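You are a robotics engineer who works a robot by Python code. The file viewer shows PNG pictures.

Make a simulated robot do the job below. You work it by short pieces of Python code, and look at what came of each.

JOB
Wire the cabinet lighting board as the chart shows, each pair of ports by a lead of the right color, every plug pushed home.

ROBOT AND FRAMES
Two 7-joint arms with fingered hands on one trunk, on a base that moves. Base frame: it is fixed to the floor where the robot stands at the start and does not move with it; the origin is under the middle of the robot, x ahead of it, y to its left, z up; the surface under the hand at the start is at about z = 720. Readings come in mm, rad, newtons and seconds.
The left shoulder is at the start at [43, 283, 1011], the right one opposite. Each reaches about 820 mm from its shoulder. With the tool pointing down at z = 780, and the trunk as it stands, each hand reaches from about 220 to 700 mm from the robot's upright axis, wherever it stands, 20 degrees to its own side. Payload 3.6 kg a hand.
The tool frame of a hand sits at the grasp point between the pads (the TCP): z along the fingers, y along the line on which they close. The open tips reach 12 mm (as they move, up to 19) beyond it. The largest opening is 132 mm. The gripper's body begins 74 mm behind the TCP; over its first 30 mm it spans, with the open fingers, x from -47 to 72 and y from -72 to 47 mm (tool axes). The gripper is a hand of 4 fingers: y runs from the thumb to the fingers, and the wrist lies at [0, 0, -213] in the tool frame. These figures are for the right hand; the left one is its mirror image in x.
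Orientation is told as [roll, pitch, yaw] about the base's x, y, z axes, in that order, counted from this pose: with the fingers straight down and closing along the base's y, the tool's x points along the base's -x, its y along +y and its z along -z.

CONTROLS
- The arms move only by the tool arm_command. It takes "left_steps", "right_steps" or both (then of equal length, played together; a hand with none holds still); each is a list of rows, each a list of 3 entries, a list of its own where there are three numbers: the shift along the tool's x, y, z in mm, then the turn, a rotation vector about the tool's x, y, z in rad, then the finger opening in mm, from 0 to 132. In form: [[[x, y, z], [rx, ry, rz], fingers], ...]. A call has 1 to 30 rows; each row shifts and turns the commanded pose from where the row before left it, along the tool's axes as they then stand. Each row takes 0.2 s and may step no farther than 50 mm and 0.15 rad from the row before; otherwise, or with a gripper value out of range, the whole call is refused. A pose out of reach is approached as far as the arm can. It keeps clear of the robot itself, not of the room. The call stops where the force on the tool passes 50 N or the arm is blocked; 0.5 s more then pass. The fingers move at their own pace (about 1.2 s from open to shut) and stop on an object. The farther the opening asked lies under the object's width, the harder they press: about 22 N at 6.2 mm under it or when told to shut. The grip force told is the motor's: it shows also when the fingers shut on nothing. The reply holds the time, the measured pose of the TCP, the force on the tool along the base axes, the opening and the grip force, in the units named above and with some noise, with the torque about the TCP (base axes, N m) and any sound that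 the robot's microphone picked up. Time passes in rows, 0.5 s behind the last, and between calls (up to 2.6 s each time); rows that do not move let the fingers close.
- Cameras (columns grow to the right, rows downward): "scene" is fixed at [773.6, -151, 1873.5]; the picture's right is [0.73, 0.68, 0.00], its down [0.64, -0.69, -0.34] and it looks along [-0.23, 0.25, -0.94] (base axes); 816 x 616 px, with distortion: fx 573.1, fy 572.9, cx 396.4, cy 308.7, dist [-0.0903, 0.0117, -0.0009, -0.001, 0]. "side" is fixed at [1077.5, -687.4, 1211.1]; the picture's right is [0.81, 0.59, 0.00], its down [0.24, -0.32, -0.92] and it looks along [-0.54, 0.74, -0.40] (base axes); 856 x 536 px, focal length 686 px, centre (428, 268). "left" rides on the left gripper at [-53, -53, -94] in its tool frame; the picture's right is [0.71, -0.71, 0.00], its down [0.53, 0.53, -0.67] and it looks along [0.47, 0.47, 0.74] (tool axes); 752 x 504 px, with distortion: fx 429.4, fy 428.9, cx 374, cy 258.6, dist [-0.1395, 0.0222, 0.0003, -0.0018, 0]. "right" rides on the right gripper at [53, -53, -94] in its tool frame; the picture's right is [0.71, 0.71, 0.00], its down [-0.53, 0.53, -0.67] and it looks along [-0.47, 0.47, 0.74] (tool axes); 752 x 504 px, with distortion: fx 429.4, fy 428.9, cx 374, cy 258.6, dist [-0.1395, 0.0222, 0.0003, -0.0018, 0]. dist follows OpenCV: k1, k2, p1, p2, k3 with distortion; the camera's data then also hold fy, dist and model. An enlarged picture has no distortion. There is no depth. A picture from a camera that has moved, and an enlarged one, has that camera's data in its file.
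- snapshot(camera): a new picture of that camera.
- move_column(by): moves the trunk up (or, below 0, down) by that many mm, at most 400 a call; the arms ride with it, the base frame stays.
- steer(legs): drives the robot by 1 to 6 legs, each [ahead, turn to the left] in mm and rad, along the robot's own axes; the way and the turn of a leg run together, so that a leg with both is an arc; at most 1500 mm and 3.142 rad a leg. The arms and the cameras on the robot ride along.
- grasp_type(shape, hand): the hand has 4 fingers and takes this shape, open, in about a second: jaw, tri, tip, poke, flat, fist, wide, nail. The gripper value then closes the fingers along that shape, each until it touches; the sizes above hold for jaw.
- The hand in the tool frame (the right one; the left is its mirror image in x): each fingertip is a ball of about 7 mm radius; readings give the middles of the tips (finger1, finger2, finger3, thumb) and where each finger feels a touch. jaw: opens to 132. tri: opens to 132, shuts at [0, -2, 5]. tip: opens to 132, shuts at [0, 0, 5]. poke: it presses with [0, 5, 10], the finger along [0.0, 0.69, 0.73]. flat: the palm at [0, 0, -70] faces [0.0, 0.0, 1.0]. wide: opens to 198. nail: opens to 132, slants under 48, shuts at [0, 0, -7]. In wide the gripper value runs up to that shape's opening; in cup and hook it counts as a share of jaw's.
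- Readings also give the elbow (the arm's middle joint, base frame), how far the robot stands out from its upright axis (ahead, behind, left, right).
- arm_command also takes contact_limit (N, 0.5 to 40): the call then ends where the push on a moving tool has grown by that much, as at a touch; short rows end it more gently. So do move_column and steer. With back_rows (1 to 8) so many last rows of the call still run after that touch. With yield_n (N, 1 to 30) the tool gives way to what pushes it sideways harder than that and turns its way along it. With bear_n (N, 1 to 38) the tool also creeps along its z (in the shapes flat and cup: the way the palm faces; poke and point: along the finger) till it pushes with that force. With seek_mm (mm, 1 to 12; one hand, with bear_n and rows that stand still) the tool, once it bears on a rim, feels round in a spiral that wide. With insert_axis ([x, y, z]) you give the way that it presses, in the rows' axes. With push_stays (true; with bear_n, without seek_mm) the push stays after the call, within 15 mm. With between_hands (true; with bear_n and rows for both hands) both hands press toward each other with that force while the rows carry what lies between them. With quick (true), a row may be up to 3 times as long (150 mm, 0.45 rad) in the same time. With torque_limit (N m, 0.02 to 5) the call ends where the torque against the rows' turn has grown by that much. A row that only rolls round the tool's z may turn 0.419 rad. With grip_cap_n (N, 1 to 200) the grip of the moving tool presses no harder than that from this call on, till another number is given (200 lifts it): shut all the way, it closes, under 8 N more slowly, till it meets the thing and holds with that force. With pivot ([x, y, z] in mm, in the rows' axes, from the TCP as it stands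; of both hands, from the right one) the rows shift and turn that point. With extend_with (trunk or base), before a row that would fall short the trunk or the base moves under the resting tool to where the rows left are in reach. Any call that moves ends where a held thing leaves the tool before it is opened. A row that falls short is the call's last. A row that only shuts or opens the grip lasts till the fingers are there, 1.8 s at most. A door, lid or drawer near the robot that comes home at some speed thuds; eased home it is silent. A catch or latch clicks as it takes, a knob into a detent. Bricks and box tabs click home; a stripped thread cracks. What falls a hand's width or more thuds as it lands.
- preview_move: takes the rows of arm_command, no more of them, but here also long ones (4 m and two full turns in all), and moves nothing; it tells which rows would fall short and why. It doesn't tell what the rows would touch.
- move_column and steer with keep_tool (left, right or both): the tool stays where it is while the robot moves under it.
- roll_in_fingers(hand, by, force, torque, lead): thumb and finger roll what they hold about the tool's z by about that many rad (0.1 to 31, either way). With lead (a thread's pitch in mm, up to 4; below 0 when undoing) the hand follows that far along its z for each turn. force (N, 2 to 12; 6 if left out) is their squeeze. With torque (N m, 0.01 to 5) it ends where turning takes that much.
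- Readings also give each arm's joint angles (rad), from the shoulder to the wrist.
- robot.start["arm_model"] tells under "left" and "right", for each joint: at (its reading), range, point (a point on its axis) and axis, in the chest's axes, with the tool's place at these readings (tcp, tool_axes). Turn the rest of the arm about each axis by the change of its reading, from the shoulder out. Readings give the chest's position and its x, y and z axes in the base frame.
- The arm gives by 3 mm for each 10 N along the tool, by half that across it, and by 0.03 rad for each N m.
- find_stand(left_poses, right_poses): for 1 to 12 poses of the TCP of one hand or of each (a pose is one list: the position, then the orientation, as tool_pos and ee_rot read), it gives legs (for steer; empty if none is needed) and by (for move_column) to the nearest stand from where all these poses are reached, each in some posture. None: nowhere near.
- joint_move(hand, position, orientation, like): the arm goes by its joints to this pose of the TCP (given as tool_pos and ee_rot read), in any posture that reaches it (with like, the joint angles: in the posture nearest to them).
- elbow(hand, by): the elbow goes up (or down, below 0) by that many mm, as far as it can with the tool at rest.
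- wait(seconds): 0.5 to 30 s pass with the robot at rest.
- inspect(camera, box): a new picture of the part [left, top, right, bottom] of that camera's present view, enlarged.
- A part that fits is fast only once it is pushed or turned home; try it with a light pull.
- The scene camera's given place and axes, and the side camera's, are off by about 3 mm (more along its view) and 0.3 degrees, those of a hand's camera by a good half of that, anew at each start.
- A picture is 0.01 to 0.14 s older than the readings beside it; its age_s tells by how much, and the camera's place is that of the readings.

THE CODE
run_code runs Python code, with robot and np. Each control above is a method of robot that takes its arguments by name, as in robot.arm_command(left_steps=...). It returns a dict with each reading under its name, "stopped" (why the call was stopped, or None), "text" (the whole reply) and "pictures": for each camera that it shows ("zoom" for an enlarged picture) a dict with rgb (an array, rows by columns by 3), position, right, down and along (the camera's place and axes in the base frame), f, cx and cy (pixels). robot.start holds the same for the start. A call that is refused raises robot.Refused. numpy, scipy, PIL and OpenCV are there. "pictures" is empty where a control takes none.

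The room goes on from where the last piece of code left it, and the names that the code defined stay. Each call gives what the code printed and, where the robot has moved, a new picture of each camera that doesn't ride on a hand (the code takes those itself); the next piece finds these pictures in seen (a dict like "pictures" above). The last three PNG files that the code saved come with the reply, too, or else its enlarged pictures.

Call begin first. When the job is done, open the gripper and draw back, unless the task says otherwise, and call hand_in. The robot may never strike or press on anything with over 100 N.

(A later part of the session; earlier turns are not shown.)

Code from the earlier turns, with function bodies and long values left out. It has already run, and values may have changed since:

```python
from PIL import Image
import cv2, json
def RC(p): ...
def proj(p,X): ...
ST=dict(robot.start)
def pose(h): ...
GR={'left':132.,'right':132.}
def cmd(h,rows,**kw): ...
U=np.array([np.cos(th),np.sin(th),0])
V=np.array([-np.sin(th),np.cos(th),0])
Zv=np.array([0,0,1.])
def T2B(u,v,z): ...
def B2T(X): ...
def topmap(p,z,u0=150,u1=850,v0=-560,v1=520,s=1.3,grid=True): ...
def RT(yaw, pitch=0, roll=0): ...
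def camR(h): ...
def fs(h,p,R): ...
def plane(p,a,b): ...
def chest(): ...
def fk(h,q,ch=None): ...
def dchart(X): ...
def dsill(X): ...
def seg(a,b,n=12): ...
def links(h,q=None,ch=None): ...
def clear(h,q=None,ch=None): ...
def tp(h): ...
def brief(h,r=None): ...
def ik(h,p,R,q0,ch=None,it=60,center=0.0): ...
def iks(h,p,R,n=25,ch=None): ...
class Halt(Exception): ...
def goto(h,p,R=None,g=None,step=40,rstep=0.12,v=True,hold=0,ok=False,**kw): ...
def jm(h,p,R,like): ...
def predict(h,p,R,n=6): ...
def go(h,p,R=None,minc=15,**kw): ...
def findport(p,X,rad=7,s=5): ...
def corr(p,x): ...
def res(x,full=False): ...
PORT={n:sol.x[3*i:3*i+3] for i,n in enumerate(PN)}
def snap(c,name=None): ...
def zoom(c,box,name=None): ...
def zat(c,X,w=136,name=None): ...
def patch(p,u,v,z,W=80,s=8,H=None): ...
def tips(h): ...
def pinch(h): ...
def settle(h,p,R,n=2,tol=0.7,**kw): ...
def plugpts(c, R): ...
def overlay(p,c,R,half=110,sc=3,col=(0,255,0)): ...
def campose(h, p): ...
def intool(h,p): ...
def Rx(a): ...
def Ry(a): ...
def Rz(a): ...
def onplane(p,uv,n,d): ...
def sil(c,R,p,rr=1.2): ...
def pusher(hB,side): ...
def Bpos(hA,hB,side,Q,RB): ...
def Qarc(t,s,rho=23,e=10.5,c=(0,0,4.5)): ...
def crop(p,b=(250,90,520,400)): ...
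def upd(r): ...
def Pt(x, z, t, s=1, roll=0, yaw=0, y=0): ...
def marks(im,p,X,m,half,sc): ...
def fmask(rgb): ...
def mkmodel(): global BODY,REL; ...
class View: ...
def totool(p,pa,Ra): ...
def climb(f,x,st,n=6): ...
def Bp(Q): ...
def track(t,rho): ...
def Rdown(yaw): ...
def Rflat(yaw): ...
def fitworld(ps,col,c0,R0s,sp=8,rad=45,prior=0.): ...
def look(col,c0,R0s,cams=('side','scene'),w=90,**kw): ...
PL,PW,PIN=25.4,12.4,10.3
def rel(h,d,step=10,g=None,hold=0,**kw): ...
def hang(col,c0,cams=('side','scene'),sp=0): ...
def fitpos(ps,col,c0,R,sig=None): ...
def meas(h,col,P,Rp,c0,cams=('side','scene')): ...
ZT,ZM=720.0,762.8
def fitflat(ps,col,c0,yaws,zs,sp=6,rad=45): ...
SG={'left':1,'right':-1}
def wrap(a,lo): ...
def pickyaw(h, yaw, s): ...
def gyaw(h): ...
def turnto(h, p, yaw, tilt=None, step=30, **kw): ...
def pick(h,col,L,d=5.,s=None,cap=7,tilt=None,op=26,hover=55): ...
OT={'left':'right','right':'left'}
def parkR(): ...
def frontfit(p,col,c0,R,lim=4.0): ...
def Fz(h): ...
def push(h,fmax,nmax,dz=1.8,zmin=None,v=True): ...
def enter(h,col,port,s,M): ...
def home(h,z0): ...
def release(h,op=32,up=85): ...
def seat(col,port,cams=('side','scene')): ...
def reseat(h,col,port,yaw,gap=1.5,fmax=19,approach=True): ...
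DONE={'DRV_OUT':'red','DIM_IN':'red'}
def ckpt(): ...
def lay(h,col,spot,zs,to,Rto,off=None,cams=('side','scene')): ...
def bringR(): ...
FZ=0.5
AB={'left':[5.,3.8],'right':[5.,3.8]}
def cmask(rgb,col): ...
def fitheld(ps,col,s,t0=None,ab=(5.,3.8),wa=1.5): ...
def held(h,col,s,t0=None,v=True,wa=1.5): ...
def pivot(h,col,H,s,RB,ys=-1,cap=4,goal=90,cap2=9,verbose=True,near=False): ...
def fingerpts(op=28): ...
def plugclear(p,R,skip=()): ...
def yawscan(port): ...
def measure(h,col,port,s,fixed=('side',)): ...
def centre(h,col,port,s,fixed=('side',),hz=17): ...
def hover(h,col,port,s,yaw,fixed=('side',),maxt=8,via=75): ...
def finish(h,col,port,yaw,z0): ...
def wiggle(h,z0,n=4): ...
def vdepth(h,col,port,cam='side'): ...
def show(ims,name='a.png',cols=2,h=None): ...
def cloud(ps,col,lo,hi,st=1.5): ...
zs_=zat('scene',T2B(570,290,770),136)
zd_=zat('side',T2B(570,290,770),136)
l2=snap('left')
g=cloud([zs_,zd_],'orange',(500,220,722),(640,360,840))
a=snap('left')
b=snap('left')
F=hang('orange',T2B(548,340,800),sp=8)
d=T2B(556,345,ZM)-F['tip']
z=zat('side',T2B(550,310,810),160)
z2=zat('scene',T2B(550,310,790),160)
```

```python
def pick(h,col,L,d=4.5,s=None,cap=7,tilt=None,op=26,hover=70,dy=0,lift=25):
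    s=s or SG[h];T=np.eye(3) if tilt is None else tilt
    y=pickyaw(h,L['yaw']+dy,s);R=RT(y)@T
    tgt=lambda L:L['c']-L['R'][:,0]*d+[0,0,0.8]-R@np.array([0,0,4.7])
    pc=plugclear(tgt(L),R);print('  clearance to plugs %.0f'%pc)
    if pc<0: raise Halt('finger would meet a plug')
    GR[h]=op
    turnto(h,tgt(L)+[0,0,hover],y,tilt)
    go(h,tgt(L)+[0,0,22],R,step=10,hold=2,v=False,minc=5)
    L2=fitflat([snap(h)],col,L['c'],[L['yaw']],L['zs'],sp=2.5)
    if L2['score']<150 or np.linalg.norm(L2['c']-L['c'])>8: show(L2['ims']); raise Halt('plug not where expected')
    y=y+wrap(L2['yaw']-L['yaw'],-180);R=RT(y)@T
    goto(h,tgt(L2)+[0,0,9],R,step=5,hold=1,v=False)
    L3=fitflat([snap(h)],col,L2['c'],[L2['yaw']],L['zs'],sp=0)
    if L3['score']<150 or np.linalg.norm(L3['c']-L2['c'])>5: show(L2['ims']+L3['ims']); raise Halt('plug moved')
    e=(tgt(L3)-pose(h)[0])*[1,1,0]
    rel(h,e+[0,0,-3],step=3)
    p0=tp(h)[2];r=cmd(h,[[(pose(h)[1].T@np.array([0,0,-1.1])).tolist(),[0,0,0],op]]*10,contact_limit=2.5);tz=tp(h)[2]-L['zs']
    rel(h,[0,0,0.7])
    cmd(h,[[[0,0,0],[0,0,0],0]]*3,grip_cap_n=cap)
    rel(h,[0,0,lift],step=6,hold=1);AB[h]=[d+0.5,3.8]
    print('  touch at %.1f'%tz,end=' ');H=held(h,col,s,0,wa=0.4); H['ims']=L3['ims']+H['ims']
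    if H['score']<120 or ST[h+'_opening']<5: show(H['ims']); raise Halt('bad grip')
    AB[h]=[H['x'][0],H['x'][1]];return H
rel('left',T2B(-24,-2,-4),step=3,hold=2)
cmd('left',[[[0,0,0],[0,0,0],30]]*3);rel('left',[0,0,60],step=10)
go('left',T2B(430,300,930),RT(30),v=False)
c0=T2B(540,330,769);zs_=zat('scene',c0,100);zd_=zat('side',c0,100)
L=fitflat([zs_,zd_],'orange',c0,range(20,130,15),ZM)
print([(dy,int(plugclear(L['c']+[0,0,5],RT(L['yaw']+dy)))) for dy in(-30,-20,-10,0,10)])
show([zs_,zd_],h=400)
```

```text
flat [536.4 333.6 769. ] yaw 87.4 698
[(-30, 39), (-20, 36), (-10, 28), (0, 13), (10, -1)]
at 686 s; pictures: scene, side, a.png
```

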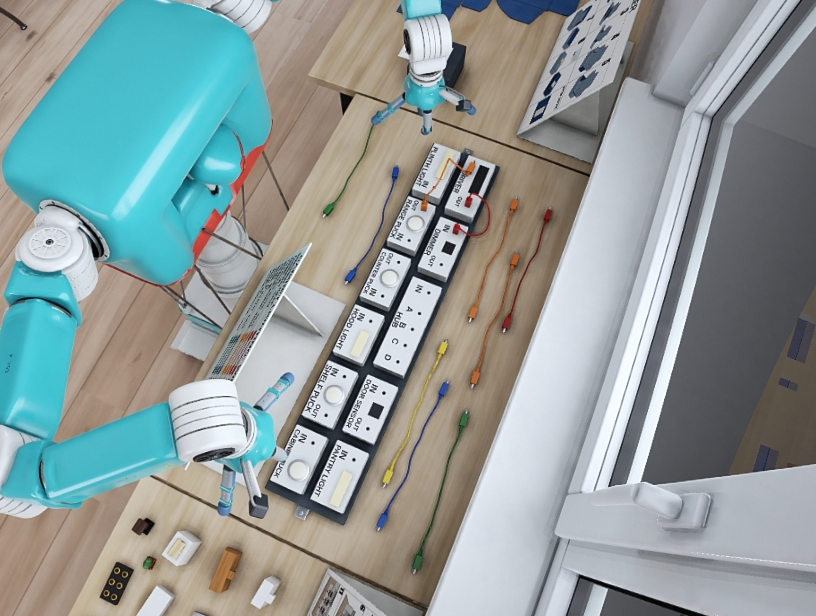

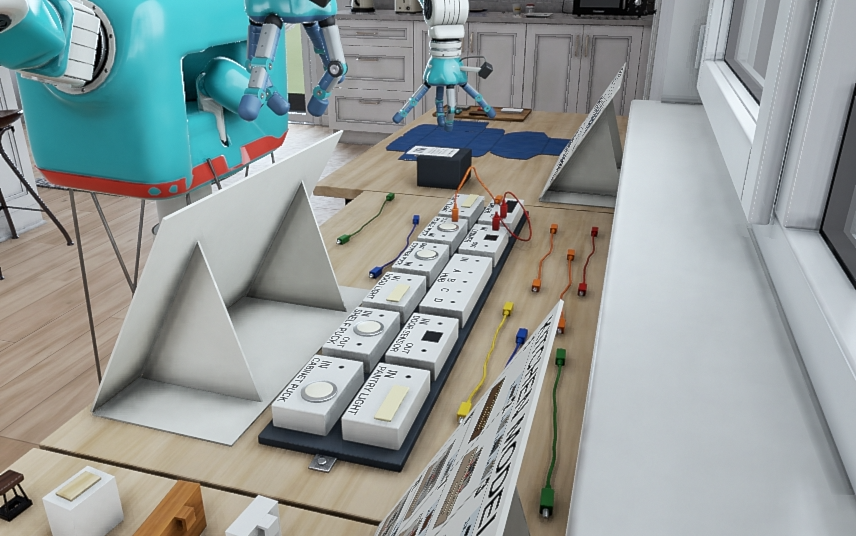

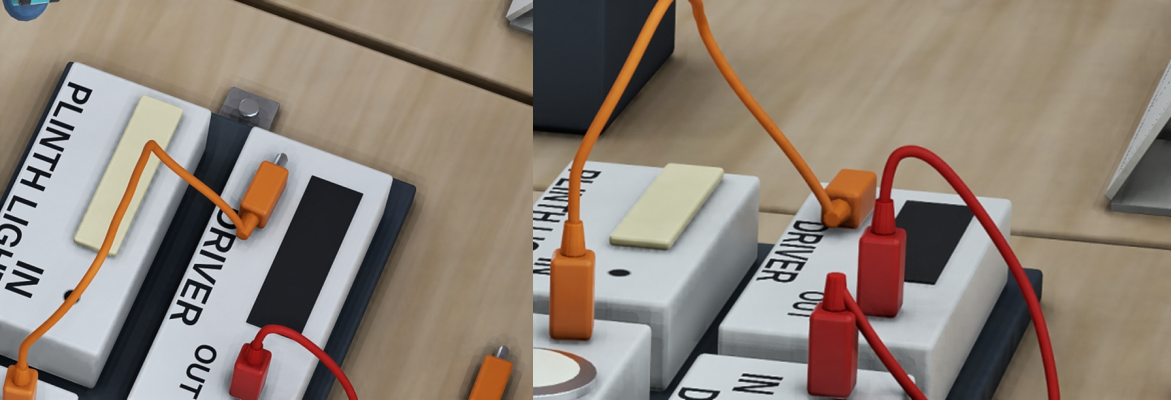

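```python
H=pick('left','orange',L,hover=110)
ims=H['ims']
rel('left',[0,0,50],step=15)
turnto('left',T2B(490,180,880),0,Rx(40),step=20)
bringR()
H=held('left','orange',1)
H=pivot('left','orange',H,1,RT(90))
parkR()
show(ims+H['seq'],cols=6,h=300); yawscan('PLI_IN')
```

```text
clearance to plugs 14
flat [536.  334.7 769. ] yaw 87.1 381
flat [535.7 333.9 769. ] yaw 86.4 447
  touch at 11.8 held [ 5.8  3.3  1.3  0.2 -1.9 -1.1] tip [28.8 -0.2  4.4] 315 op 7.4
held [ 6.1  3.2  3.1  0.1 -0.8  1. ] tip [28.8  0.5  5.3] 309 op 7.4
  pivot 8:4(1N) 26:15(1N) 44:44(2N) 62:75(0N) 72:87(2N)
held [ 5.7  4.1 85.3  0.   0.8 -0.5] tip [-1.7 -0.  29.4] 280 op 6.3
PLI_IN -90:-8 -80:-3 -70:6 -60:16 -50:10 -40:10 -30:14 -20:0 -10:-13 0:-4 10:5 20:10 30:16 40:22 50:26 60:16 70:6 80:-3
at 727 s; pictures: scene, side, a.png
```

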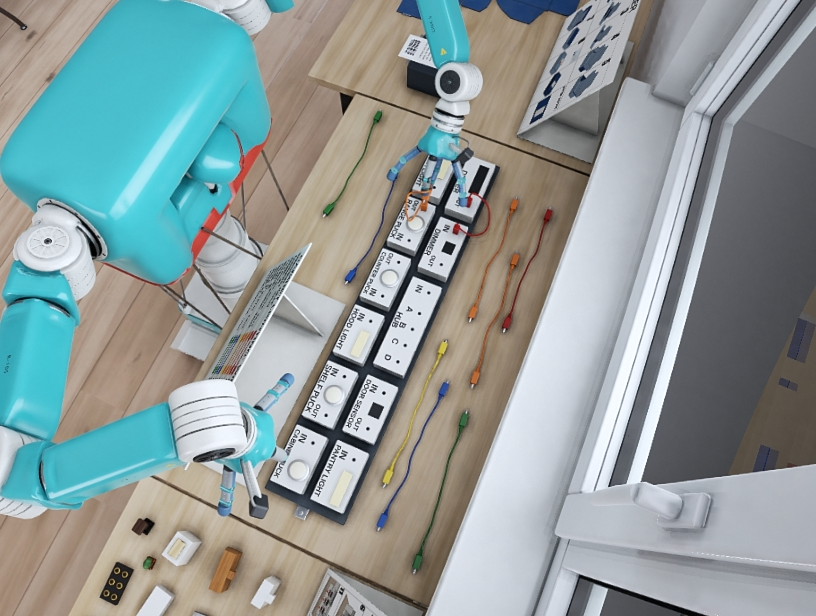

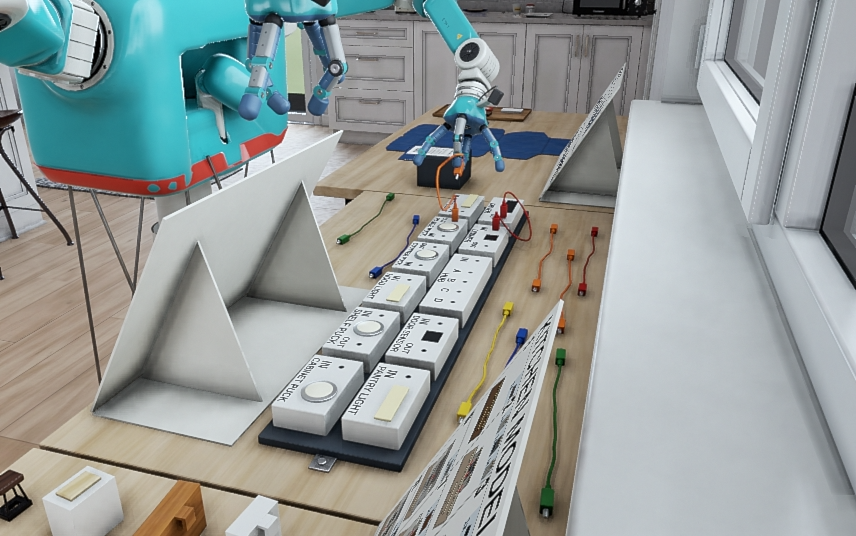

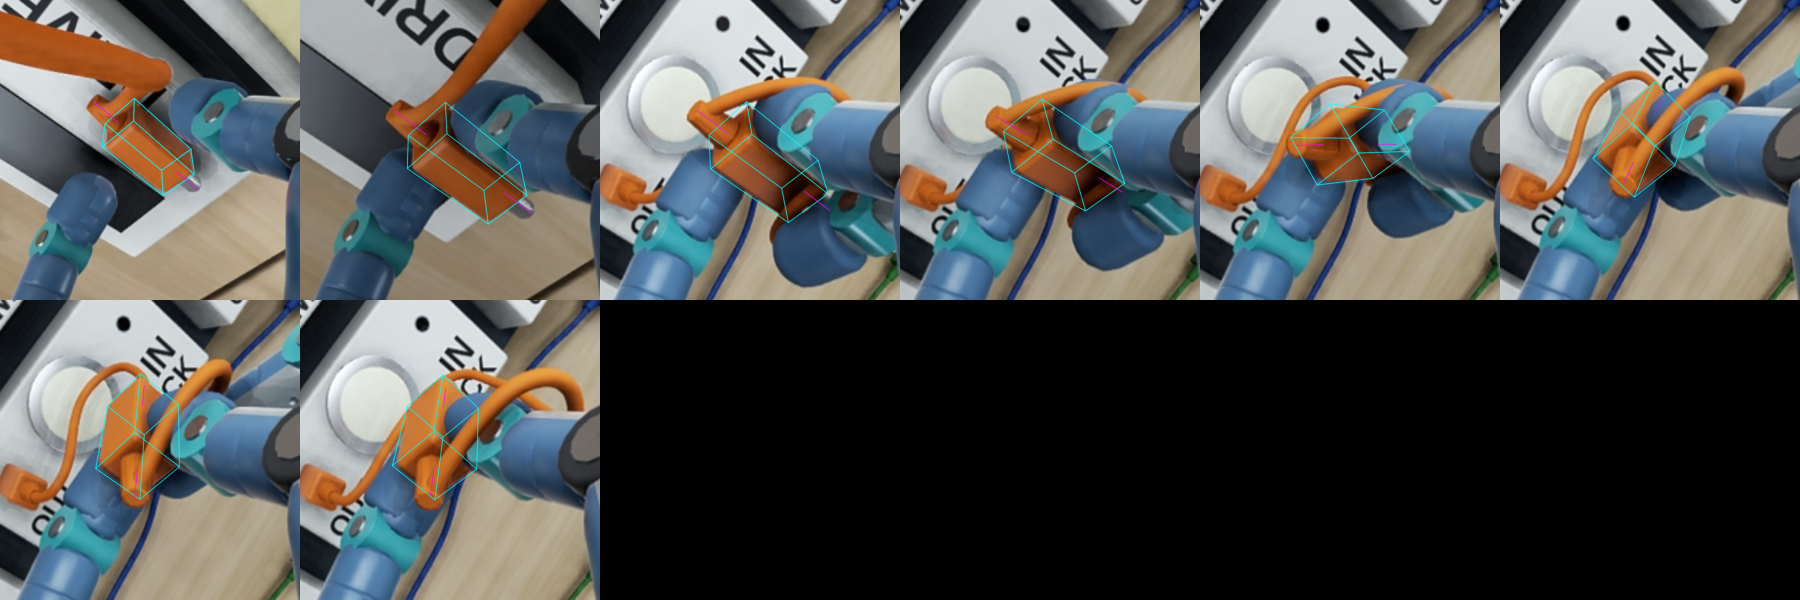

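```python
YB={'left':0.7,'right':0.}
def enter(h,col,port,s,M,cam='side'):
    P=PORT[port];z0=tp(h)[2]-M['e'][2];R=pose(h)[1];ims=[]
    cmd(h,[[[0,0,0],[0,0,0],0]],grip_cap_n=16)
    rel(h,-M['e']*[0.6,0.6,0]+R[:,1]*[1,1,0]*YB[h]+[0,0,-(M['e'][2]-2.5)],step=3,hold=1)
    off=np.zeros(3)
    for k in range(5):
        o=push(h,6,10,dz=1.5,zmin=z0-7.5)
        soft=sum(1.5<f<=6 for _,f in o)
        dep,ok,im=vdepth(h,col,port,cam) if cam else (0,False,None)
        if im is not None: ims.append(im)
        if ok and 2.4<dep<4.2:
            push(h,8.5,3,dz=1.5); dep,ok,im=vdepth(h,col,port,cam);ims.append(im)
        if ok and dep>=3.6: return dep,ims
        if not ok: show(ims+[snap(h)],cols=4,h=400); print('soft steps',soft,'depth by pose %.1f'%(z0-tp(h)[2])); raise Halt('depth not seen')
        upd(robot.wait(seconds=0.8));Fl=np.array(ST[h+'_contact_force'])*[1,1,0];print('  rim; side force',B2T(Fl))
        d=Fl/np.linalg.norm(Fl)*1.2 if np.linalg.norm(Fl)>0.7 else [V*1.2,-V*2.4,V*3.6,U*1.2,-U*2.4][k]
        rel(h,[0,0,5.5],step=2);rel(h,d+[0,0,-1.5],hold=1)
    show(ims,cols=4,h=400);raise Halt('hole not found')
def finish(h,col,port,yaw,dep):
    release(h,op=28,up=3)
    reseat(h,col,port,yaw,gap=max(0,PIN-dep),approach=False)
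    DONE[port]=col;ckpt()
M=hover('left','orange','PLI_IN',1,35)
dep,ims=enter('left','orange','PLI_IN',1,M)
finish('left','orange','PLI_IN',35,dep)
go('left',T2B(430,330,940),RT(0),v=False)
x,im2=seat('orange','PLI_IN')
show(M['ims']+ims+im2,cols=6,h=300)
```

```text
e [ 0.4 -0.5 15. ] | pose [-0.1  1.  16.8] hand -1.7 side [ 0.2 -2.6] 0.78 0.00 | [ 7.6  3.3 84.4] ax [-0. -0.]
  push 33.4/-0.6 32.1/-0.3 30.5/-0.9 30.1/0.8 29.8/2.7 27.8/3.5 28.4/4.2 26.5/5.5 24.8/6.9 F [-0.8  2.1  6.9] T [0.06, 0.03, 0.01]
  seen depth 4.5 lateral -0.7 fit 0.72 0.01
  regrip [ 0.1 -0.1 28.2] [-0.3  1.2  6. ] [-0.   0.9  0.1]
  push 28.9/3.1 28.1/4.7 26.8/7.7 26.8/9.7 23.4/8.2 21.2/7.9 22.0/12.6 21.7/14.6 20.9/17.4 20.5/19.5 F [-3.1  1.7 19.5] T [0.04, 0.05, 0.0]
PLI_IN orange gap 0.1 yaw 34 score 699
at 765 s; pictures: scene, side, a.png
```

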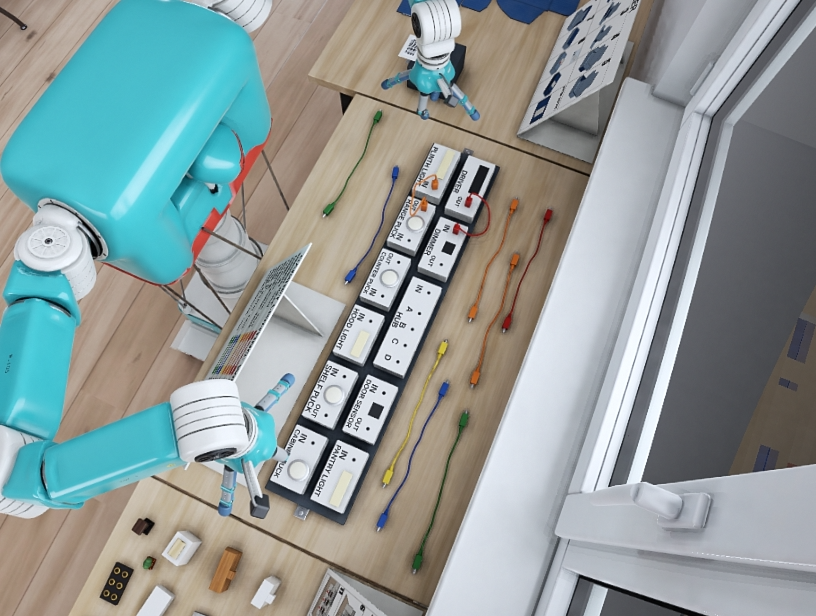

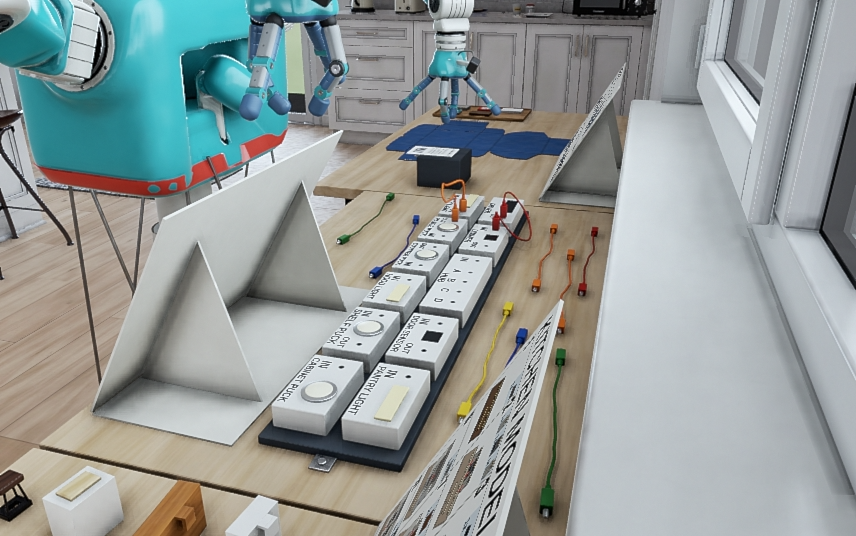

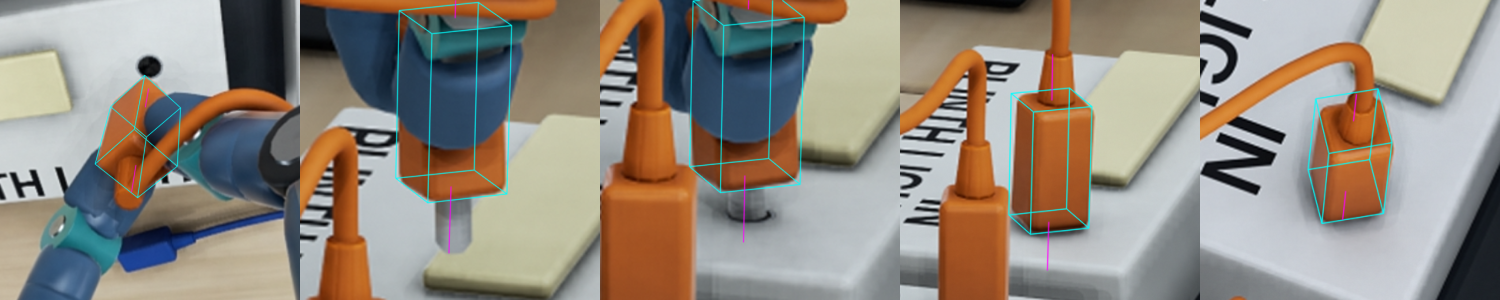

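```python
def column(by):
    upd(robot.move_column(by=by));print('column',ST['stopped'],B2T(ST['chest position']),clear('right'),clear('left'))
go('right',T2B(480,-400,1140),None,v=False)
go('left',T2B(480,330,1020),RT(-45),v=False)
column(-90)
c0=T2B(657,310,726)
L=fitflat([zat('scene',c0,90),zat('side',c0,90)],'orange',c0,[80,90,100],ZT)
m,e,q=predict('left',L['c']+[0,0,6],RT(-90));print(m,e,q)
if e>0.003: raise Halt('reach')
H=pick('left','orange',L,hover=120)
go('left',T2B(650,290,850),None,step=20,v=False)
go('left',T2B(620,190,960),RT(-70),step=20,v=False)
go('left',T2B(590,130,1010),RT(-40),step=20,v=False)
column(90)
show(H['ims'],h=300)
```

```text
column None [  53.9  -14.5 1026.9] {'upper': (125, 489), 'fore': (136, 382), 'hand': (107, 280), 'cam': (224, 289)} {'upper': (359, 480), 'fore': (389, 307), 'hand': (357, 252), 'cam': (304, 287)}
flat [656.8 309.1 726.2] yaw 90.8 676
[305, 72] 0.0008758798500181843 [ 1.4  0.7 -1.3  0.8 -1.6  1.4 -2.8]
  clearance to plugs 56
flat [658.9 310.  726.2] yaw 90.3 441
flat [657.2 309.8 726.2] yaw 90.8 469
  touch at 13.1 held [ 3.9  3.   1.   0.3 -0.8 -0.2] tip [26.9  0.2  4. ] 339 op 9.5
column None [  43.9  -14.5 1117. ] {'upper': (200, 527), 'fore': (217, 448), 'hand': (176, 324), 'cam': (292, 351)} {'upper': (364, 427), 'fore': (367, 356), 'hand': (278, 214), 'cam': (307, 286)}
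at 789 s; pictures: scene, side, a.png
```

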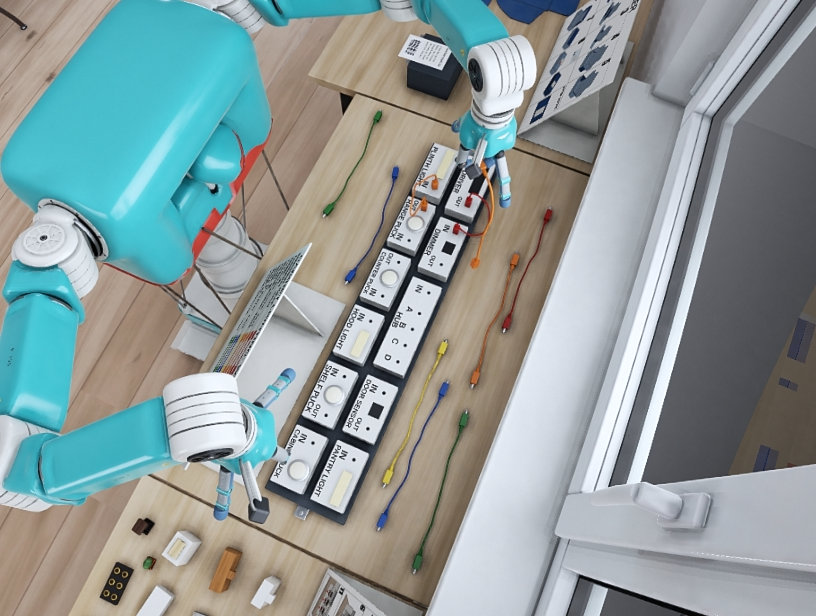

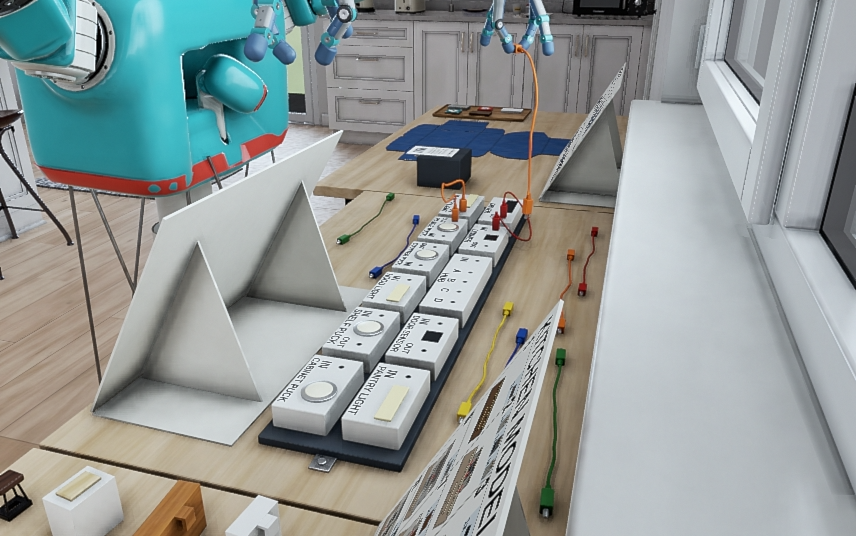

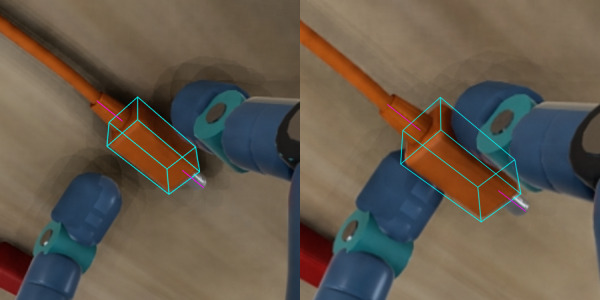

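```python
def lay(h,col,spot,zs,to,yaw,tilt,toward=None,cams=('side','scene')):
    upd(robot.wait(seconds=5));pa,Ra=pose(h)
    g=pa-SG[h]*Ra[:,0]*42-[0,0,256]
    F=look(col,g,[Rdown(y) for y in(0,45)],cams=cams,w=130,sp=12,rad=55,prior=2.) if cams else dict(score=0)
    tip=F['tip'] if F['score']>500 else g-[0,0,23]
    print('  hang offset',B2T(tip-pa))
    d=np.array([spot[0],spot[1],0])-tip*[1,1,0]
    rel(h,d,step=6); upd(robot.wait(seconds=4))
    rel(h,[0,0,zs-tip[2]-2],step=8)
    dv=((to if toward is None else toward)-spot)*[1,1,0];dv/=np.linalg.norm(dv)
    rel(h,dv*30+[0,0,-5],step=5);rel(h,dv*35+[0,0,-22],step=6);rel(h,dv*30+[0,0,-32],step=8)
    turnto(h,to,yaw,tilt,step=14)
def bringR(v=-160): go('right',T2B(560,-300,1080),RT(90),v=False);go('right',T2B(565,v,930),RT(90),v=False)
go('left',T2B(530,20,1085),RT(-45),step=15,v=False)
lay('left','orange',T2B(557,-50,0),ZM,T2B(505,100,865),0,Rx(40))
z2=zat('scene',T2B(540,0,770),140)
bringR()
H=held('left','orange',1)
H=pivot('left','orange',H,1,RT(90))
parkR()
show([z2]+H['seq'][-3:],cols=6,h=300); yawscan('RNG_IN')
```

```text
plug c [573.  -16.2 829.3] tip [572.9 -16.2 806.3] axis [  -0.   -0. -100.] 700
  hang offset [  42.6  -36.6 -280.3]
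held [ 3.9  3.   0.5  0.4 -3.2  0.1] tip [26.8  0.4  3.7] 332 op 9.5
['5:4(1N)', '23:18(2N)', '41:28(1N)', '59:31(2N)', '77:47(3N)', '95:61(8N)']
Traceback (most recent call last):
  File "code82", line 20, in <module>
    H=pivot('left','orange',H,1,RT(90))
  File "code68", line 49, in pivot
    if tc-t>45 or ST[h+'_opening']<2.5 or Fb>4.5: print(log);show(ims,cols=5,h=330); raise Halt('pivot lost')
                                                                                     ^^^^^^^^^^^^^^^^^^^^^^^^
Halt: pivot lost
at 831 s; pictures: scene, side, a.png
```

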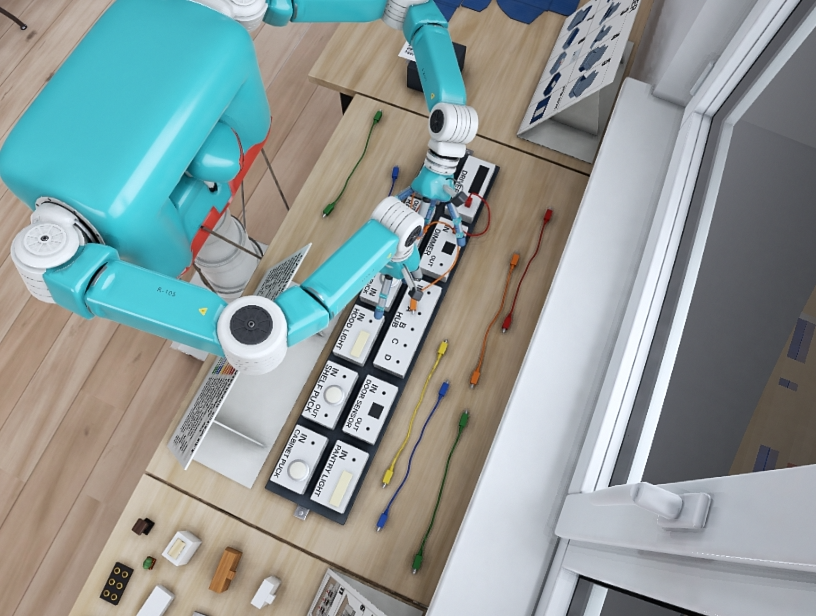

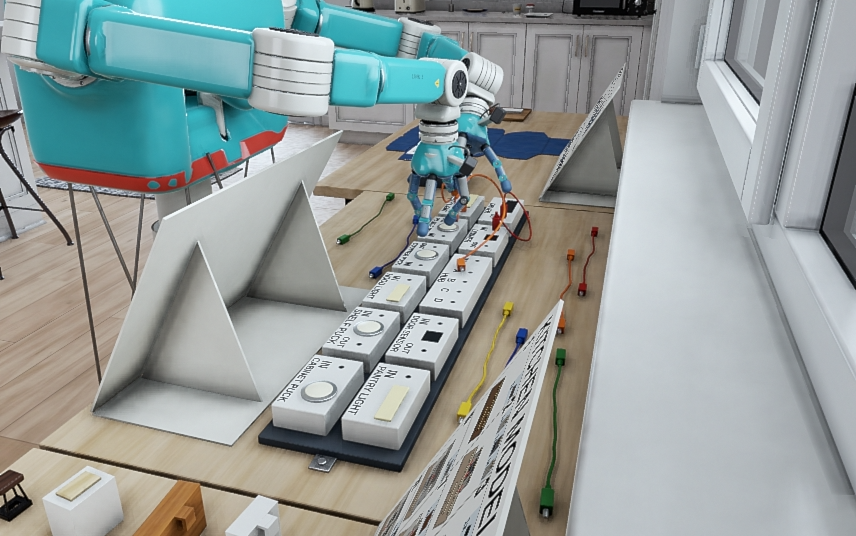

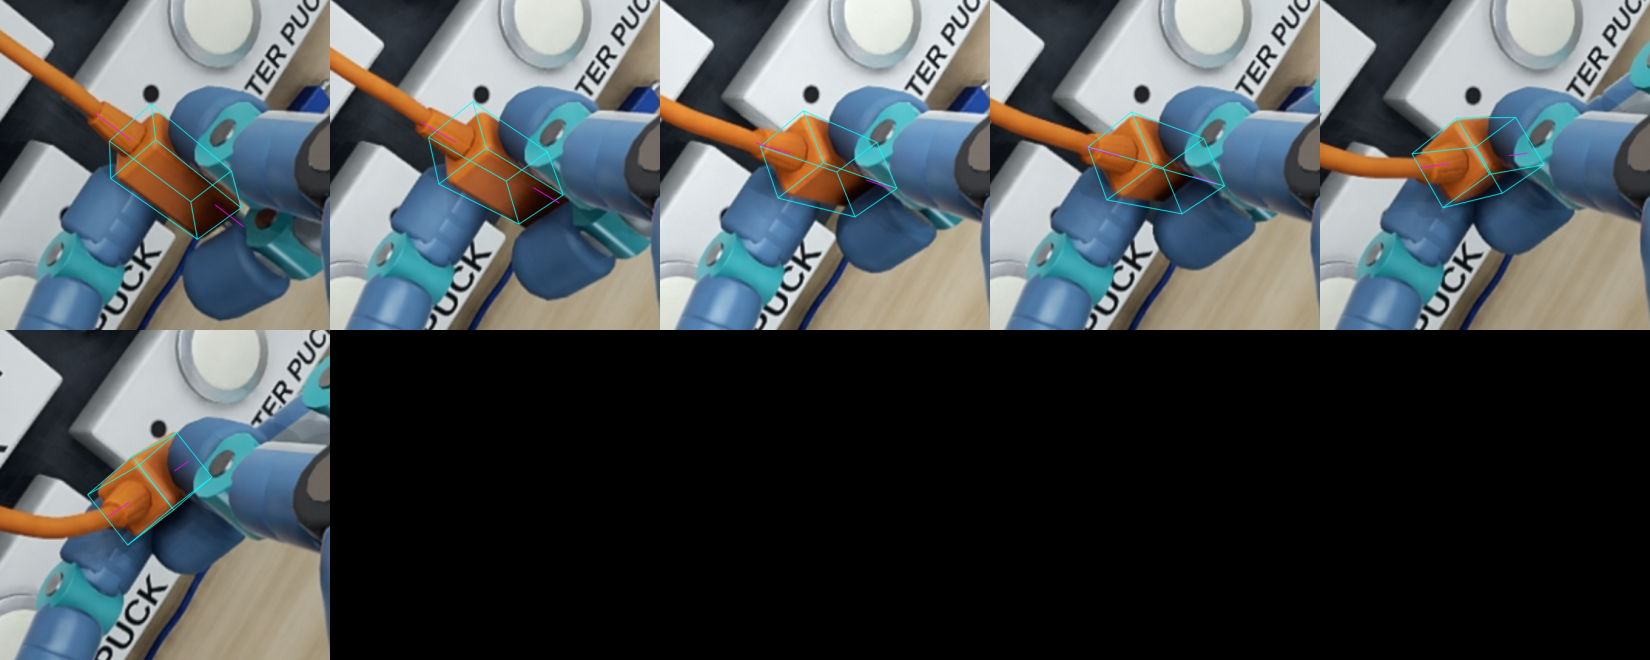

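```python
def pivot(h,col,H,s,RB,ys=-1,cap=4,goal=91,cap2=9,near=False):
    b=OT[h];pa,Ra=pose(h)
    side=1 if (RB[:,0]@Ra[:,1])*(-ys)>0 else -1
    PBv=np.array([93.*side,0,-6.5])-5*np.array([0.64*side,0,0.77])
    Bq=lambda Q:pa+Ra@np.array(Q,float)-RB@PBv
    a,bb=AB[h];t=H['x'][2];ex=0
    arc=lambda t,dr=0,de=0:Qarc(t,s,a+PL/2+5.5+2.5*np.clip(t/60,0,1)+ex+dr,8.5-bb+de,(0,0,FZ))
    q0=arc(t-12,2,6)
    if t<25: q0=np.array([s*max(29,a+24),0,-14+t*0.4])
    if not near: go(b,Bq(q0+[s*3,ys*65,0]),RB,step=30,v=False)
    go(b,Bq(q0),RB,step=10,v=False,contact_limit=6)
    cmd(h,[[[0,0,0],[0,0,0],0]],grip_cap_n=cap)
    ims=[];tc=t+3;cur=pose(b)[0];log=[]
    for k in range(18):
        tgt=Bq(arc(tc)); rel(b,tgt-cur,step=3,hold=1);cur=tgt
        H=held(h,col,s,None,v=False);ims.append(H['ims'][0]);t=H['x'][2];Fb=np.linalg.norm(ST[b+'_contact_force'])
        log.append('%d:%d(%.0fN)'%(tc,t,Fb))
        if t>goal-3.5: break
        if tc-t>42 or ST[h+'_opening']<2.5 or Fb>5: print(log);show(ims,cols=5,h=330); raise Halt('pivot lost')
        if Fb>2.3 and tc-t>18 and ex<3: ex+=1.5; tc+=5
        else: tc+=min(17,max(3.5,(goal-t)*0.6))
    print('  pivot',' '.join(log))
    cmd(h,[[[0,0,0],[0,0,0],0]]*2,grip_cap_n=cap2)
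    tgt=Bq([s*26,ys*5,33]); rel(b,tgt-cur,step=4);cur=tgt
    tgt=Bq([s*26,ys*60,15]); rel(b,tgt-cur,step=20)
    H=held(h,col,s);H['seq']=ims+H['ims'];return H
pa,Ra=pose('left')
rel('right',Ra@np.array([20,0,6.]),step=4,hold=1)
H=held('left','orange',1)
H=pivot('left','orange',H,1,RT(90),near=True)
parkR()
show([z2]+H['seq'][-3:],cols=6,h=300); yawscan('RNG_IN')
```

```text
held [ 3.2  4.6 68.1  0.6  0.5 -0.8] tip [ 5.5  0.4 26.6] 188 op 7.9
  pivot 71:73(1N) 81:88(1N)
held [ 3.5  4.9 83.9  0.5 -0.1 -0.6] tip [-2.   0.5 27.3] 257 op 6.6
RNG_IN -90:-13 -80:-1 -70:11 -60:24 -50:37 -40:41 -30:34 -20:28 -10:24 0:22 10:24 20:9 30:-4 40:-4 50:10 60:24 70:11 80:-1
at 844 s; pictures: scene, side, a.png
```

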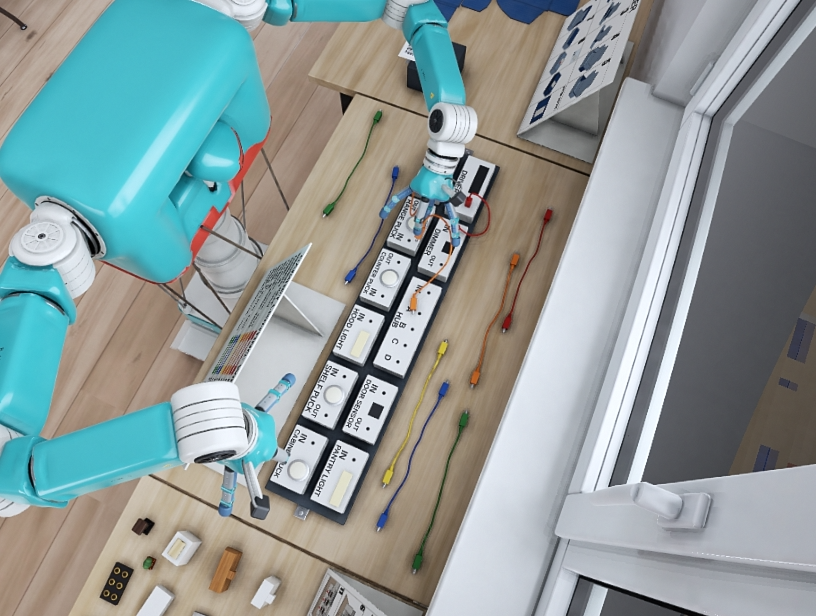

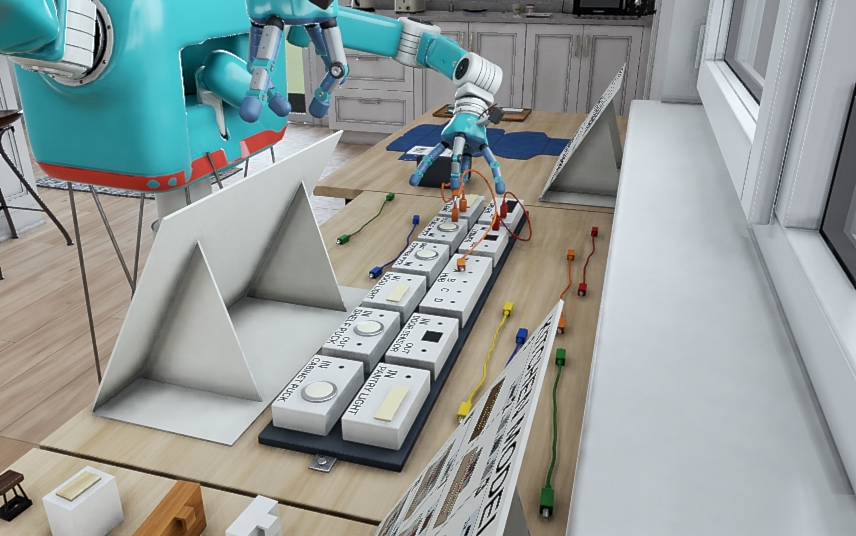

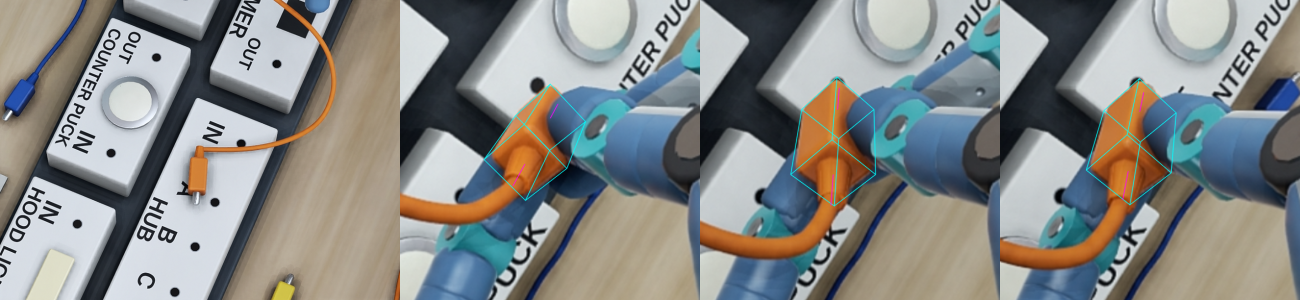

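```python
def insert(h,col,port,yaw,s=None,away=None,cam='side'):
    s=s or SG[h]
    M=hover(h,col,port,s,yaw,fixed=(cam,) if cam else ())
    dep,ims=enter(h,col,port,s,M,cam)
    finish(h,col,port,yaw,dep)
    if away is not None: go(h,away,None,v=False)
    x,im2=seat(col,port); return M['ims']+ims[-1:]+im2
def locate(col,u,v,zs,yaws=range(0,360,20),sp=7,cams=('scene','side')):
    c0=T2B(u,v,zs+6);ps=[zat(c,c0,120) for c in cams];L=fitflat(ps,col,c0,yaws,zs,sp=sp,rad=50);L['ps']=ps
    print('  clear',[(dy,int(plugclear(L['c']+[0,0,5],RT(L['yaw']+dy)))) for dy in(-20,-10,0,10,20)]);return L
ims=insert('left','orange','RNG_IN',-25,away=T2B(440,280,940))
L=locate('orange',545,-15,ZM)
show(ims+L['ps'],cols=7,h=260)
```

```text
e [ 0.6 -0.3 14.1] | pose [-1.3 -0.3 15.5] hand 2.0 side [ 2.  -1.7] 0.95 0.00 | [ 5.3  4.2 83.1] ax [ 0. -0.]
  push 32.7/-0.7 30.9/0.3 30.1/0.2 27.2/1.7 27.9/3.6 26.8/4.1 25.5/5.2 25.0/6.8 F [0.3 2.  6.8] T [0.07, -0.01, 0.01]
  seen depth 4.1 lateral 0.7 fit 0.91 0.00
  push 24.2/7.3 23.9/9.6 F [-0.9  1.4  9.6] T [0.04, -0.04, 0.02]
  seen depth 5.1 lateral 0.8 fit 0.89 0.00
  regrip [-1.   0.8 28.9] [0.3 1.  4.3] [ 0.3 -0.1  0.5]
  push 28.6/1.5 28.0/6.1 27.8/7.5 27.6/9.3 22.5/7.8 22.0/9.4 21.6/11.6 22.5/13.9 22.0/17.7 22.2/20.1 F [-0.2  1.8 20.1] T [0.08, 0.04, 0.02]
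RNG_IN orange gap -0.0 yaw 67 score 757
flat [544.6 -18.6 769. ] yaw 288.3 529
  clear [(-20, 62), (-10, 49), (0, 39), (10, 37), (20, 42)]
at 884 s; pictures: scene, side, a.png
```

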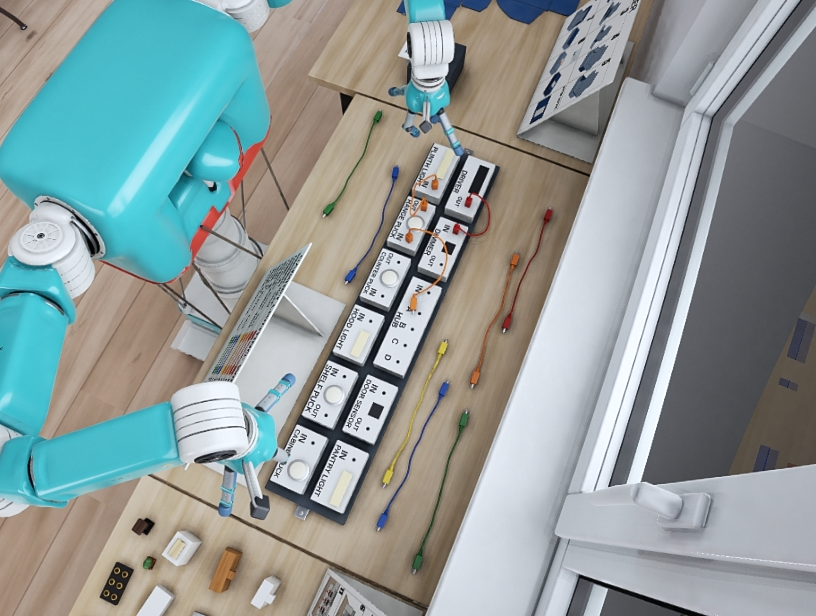

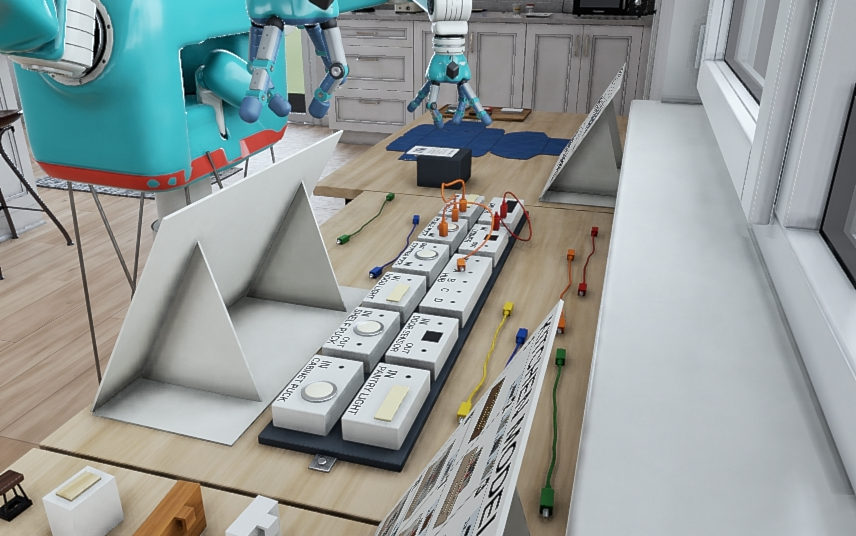

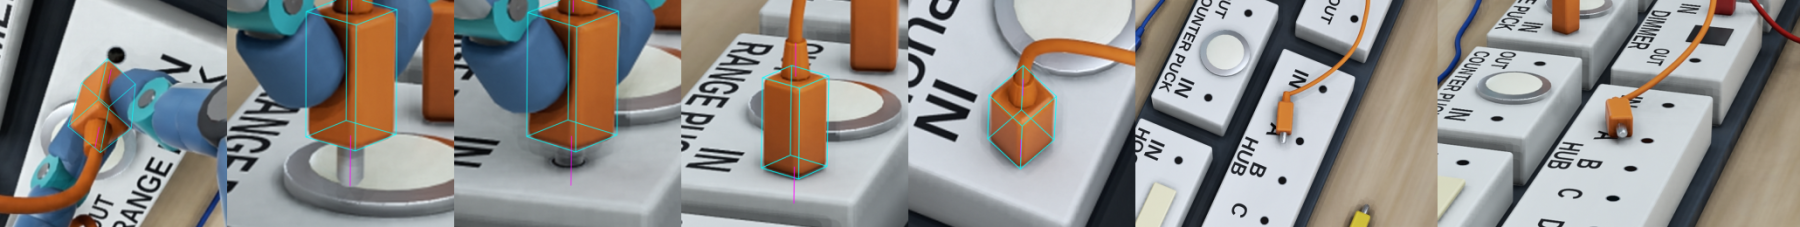

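```python
H=pick('left','orange',L,d=5.5,hover=100);ims=H['ims']
rel('left',[0,0,60],step=15)
turnto('left',T2B(520,70,875),0,Rx(40),step=20)
bringR(-200)
H=held('left','orange',1)
H=pivot('left','orange',H,1,RT(90))
parkR()
show(ims+H['seq'][-3:],cols=6,h=260); yawscan('CNT_OUT')
```

```text
clearance to plugs 35
flat [545.5 -19.6 769. ] yaw 288.4 399
flat [545.  -18.5 769. ] yaw 288.2 427
  touch at 11.5 held [ 6.1  4.1  1.1  0.2 -2.3  0.3] tip [29.   0.3  5.1] 321 op 9.5
held [ 6.1  3.9  0.4  0.3 -2.5 -0.4] tip [29.1  0.2  4.6] 320 op 9.8
  pivot 3:1(1N) 20:3(0N) 37:20(1N) 54:44(1N) 71:58(1N) 88:87(1N)
held [ 5.2  3.4 84.4  0.2 -0.2 -0.6] tip [-0.7  0.2 28.9] 236 op 6.7
CNT_OUT -90:-5 -80:-1 -70:7 -60:16 -50:25 -40:19 -30:12 -20:7 -10:2 0:0 10:2 20:7 30:13 40:19 50:25 60:16 70:6 80:-1
at 928 s; pictures: scene, side, a.png
```

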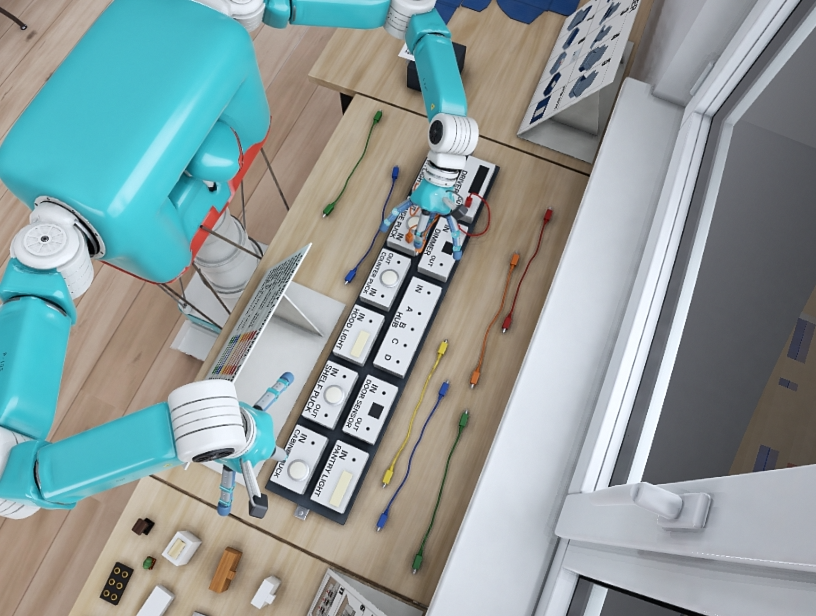

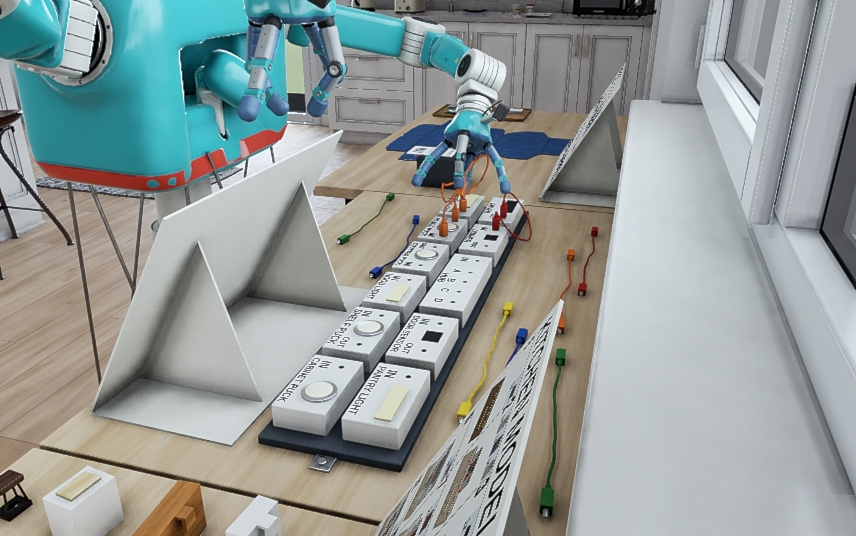

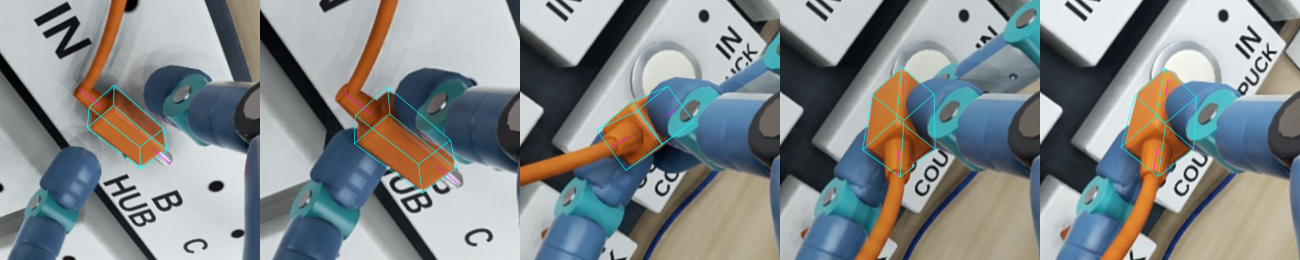

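```python
ims=insert('left','orange','CNT_OUT',45,away=T2B(440,280,950))
show(ims+[zat('scene',T2B(600,100,770),260)],cols=7,h=300)
```

```text
e [ 1.9 -1.4 17.8] | pose [-0.2 -1.8 19. ] hand 0.6 side [ 2.5 -1.6] 0.69 0.00 | [ 5.9  3.3 84.3] ax [-0. -1.]
  e [-0.4 -0.5 18.2] | pose [-2.1 -0.5 19.2] hand 0.1 side [ 1.8 -1.6] 0.69 0.00 | [ 5.7  3.2 84.2] ax [-0. -1.]
  push 30.9/0.9 31.0/0.2 28.7/0.8 27.9/2.0 26.4/3.4 26.4/4.5 24.8/5.2 24.3/7.7 F [-2.9  1.7  7.7] T [0.04, 0.09, -0.01]
  seen depth 4.4 lateral -1.2 fit 0.57 0.01
  regrip [ 1.1 -0.6 28.5] [ 0.5 -0.1  4.4] [0.2 0.2 0.4]
  push 28.2/1.8 27.7/5.8 27.8/7.0 27.4/10.0 26.1/11.6 22.7/9.6 23.1/11.9 22.6/14.1 21.3/16.4 21.3/20.3 F [ 0.2  2.9 20.3] T [0.01, 0.04, 0.02]
CNT_OUT orange gap 0.1 yaw 42 score 679
at 968 s; pictures: scene, side, a.png
```

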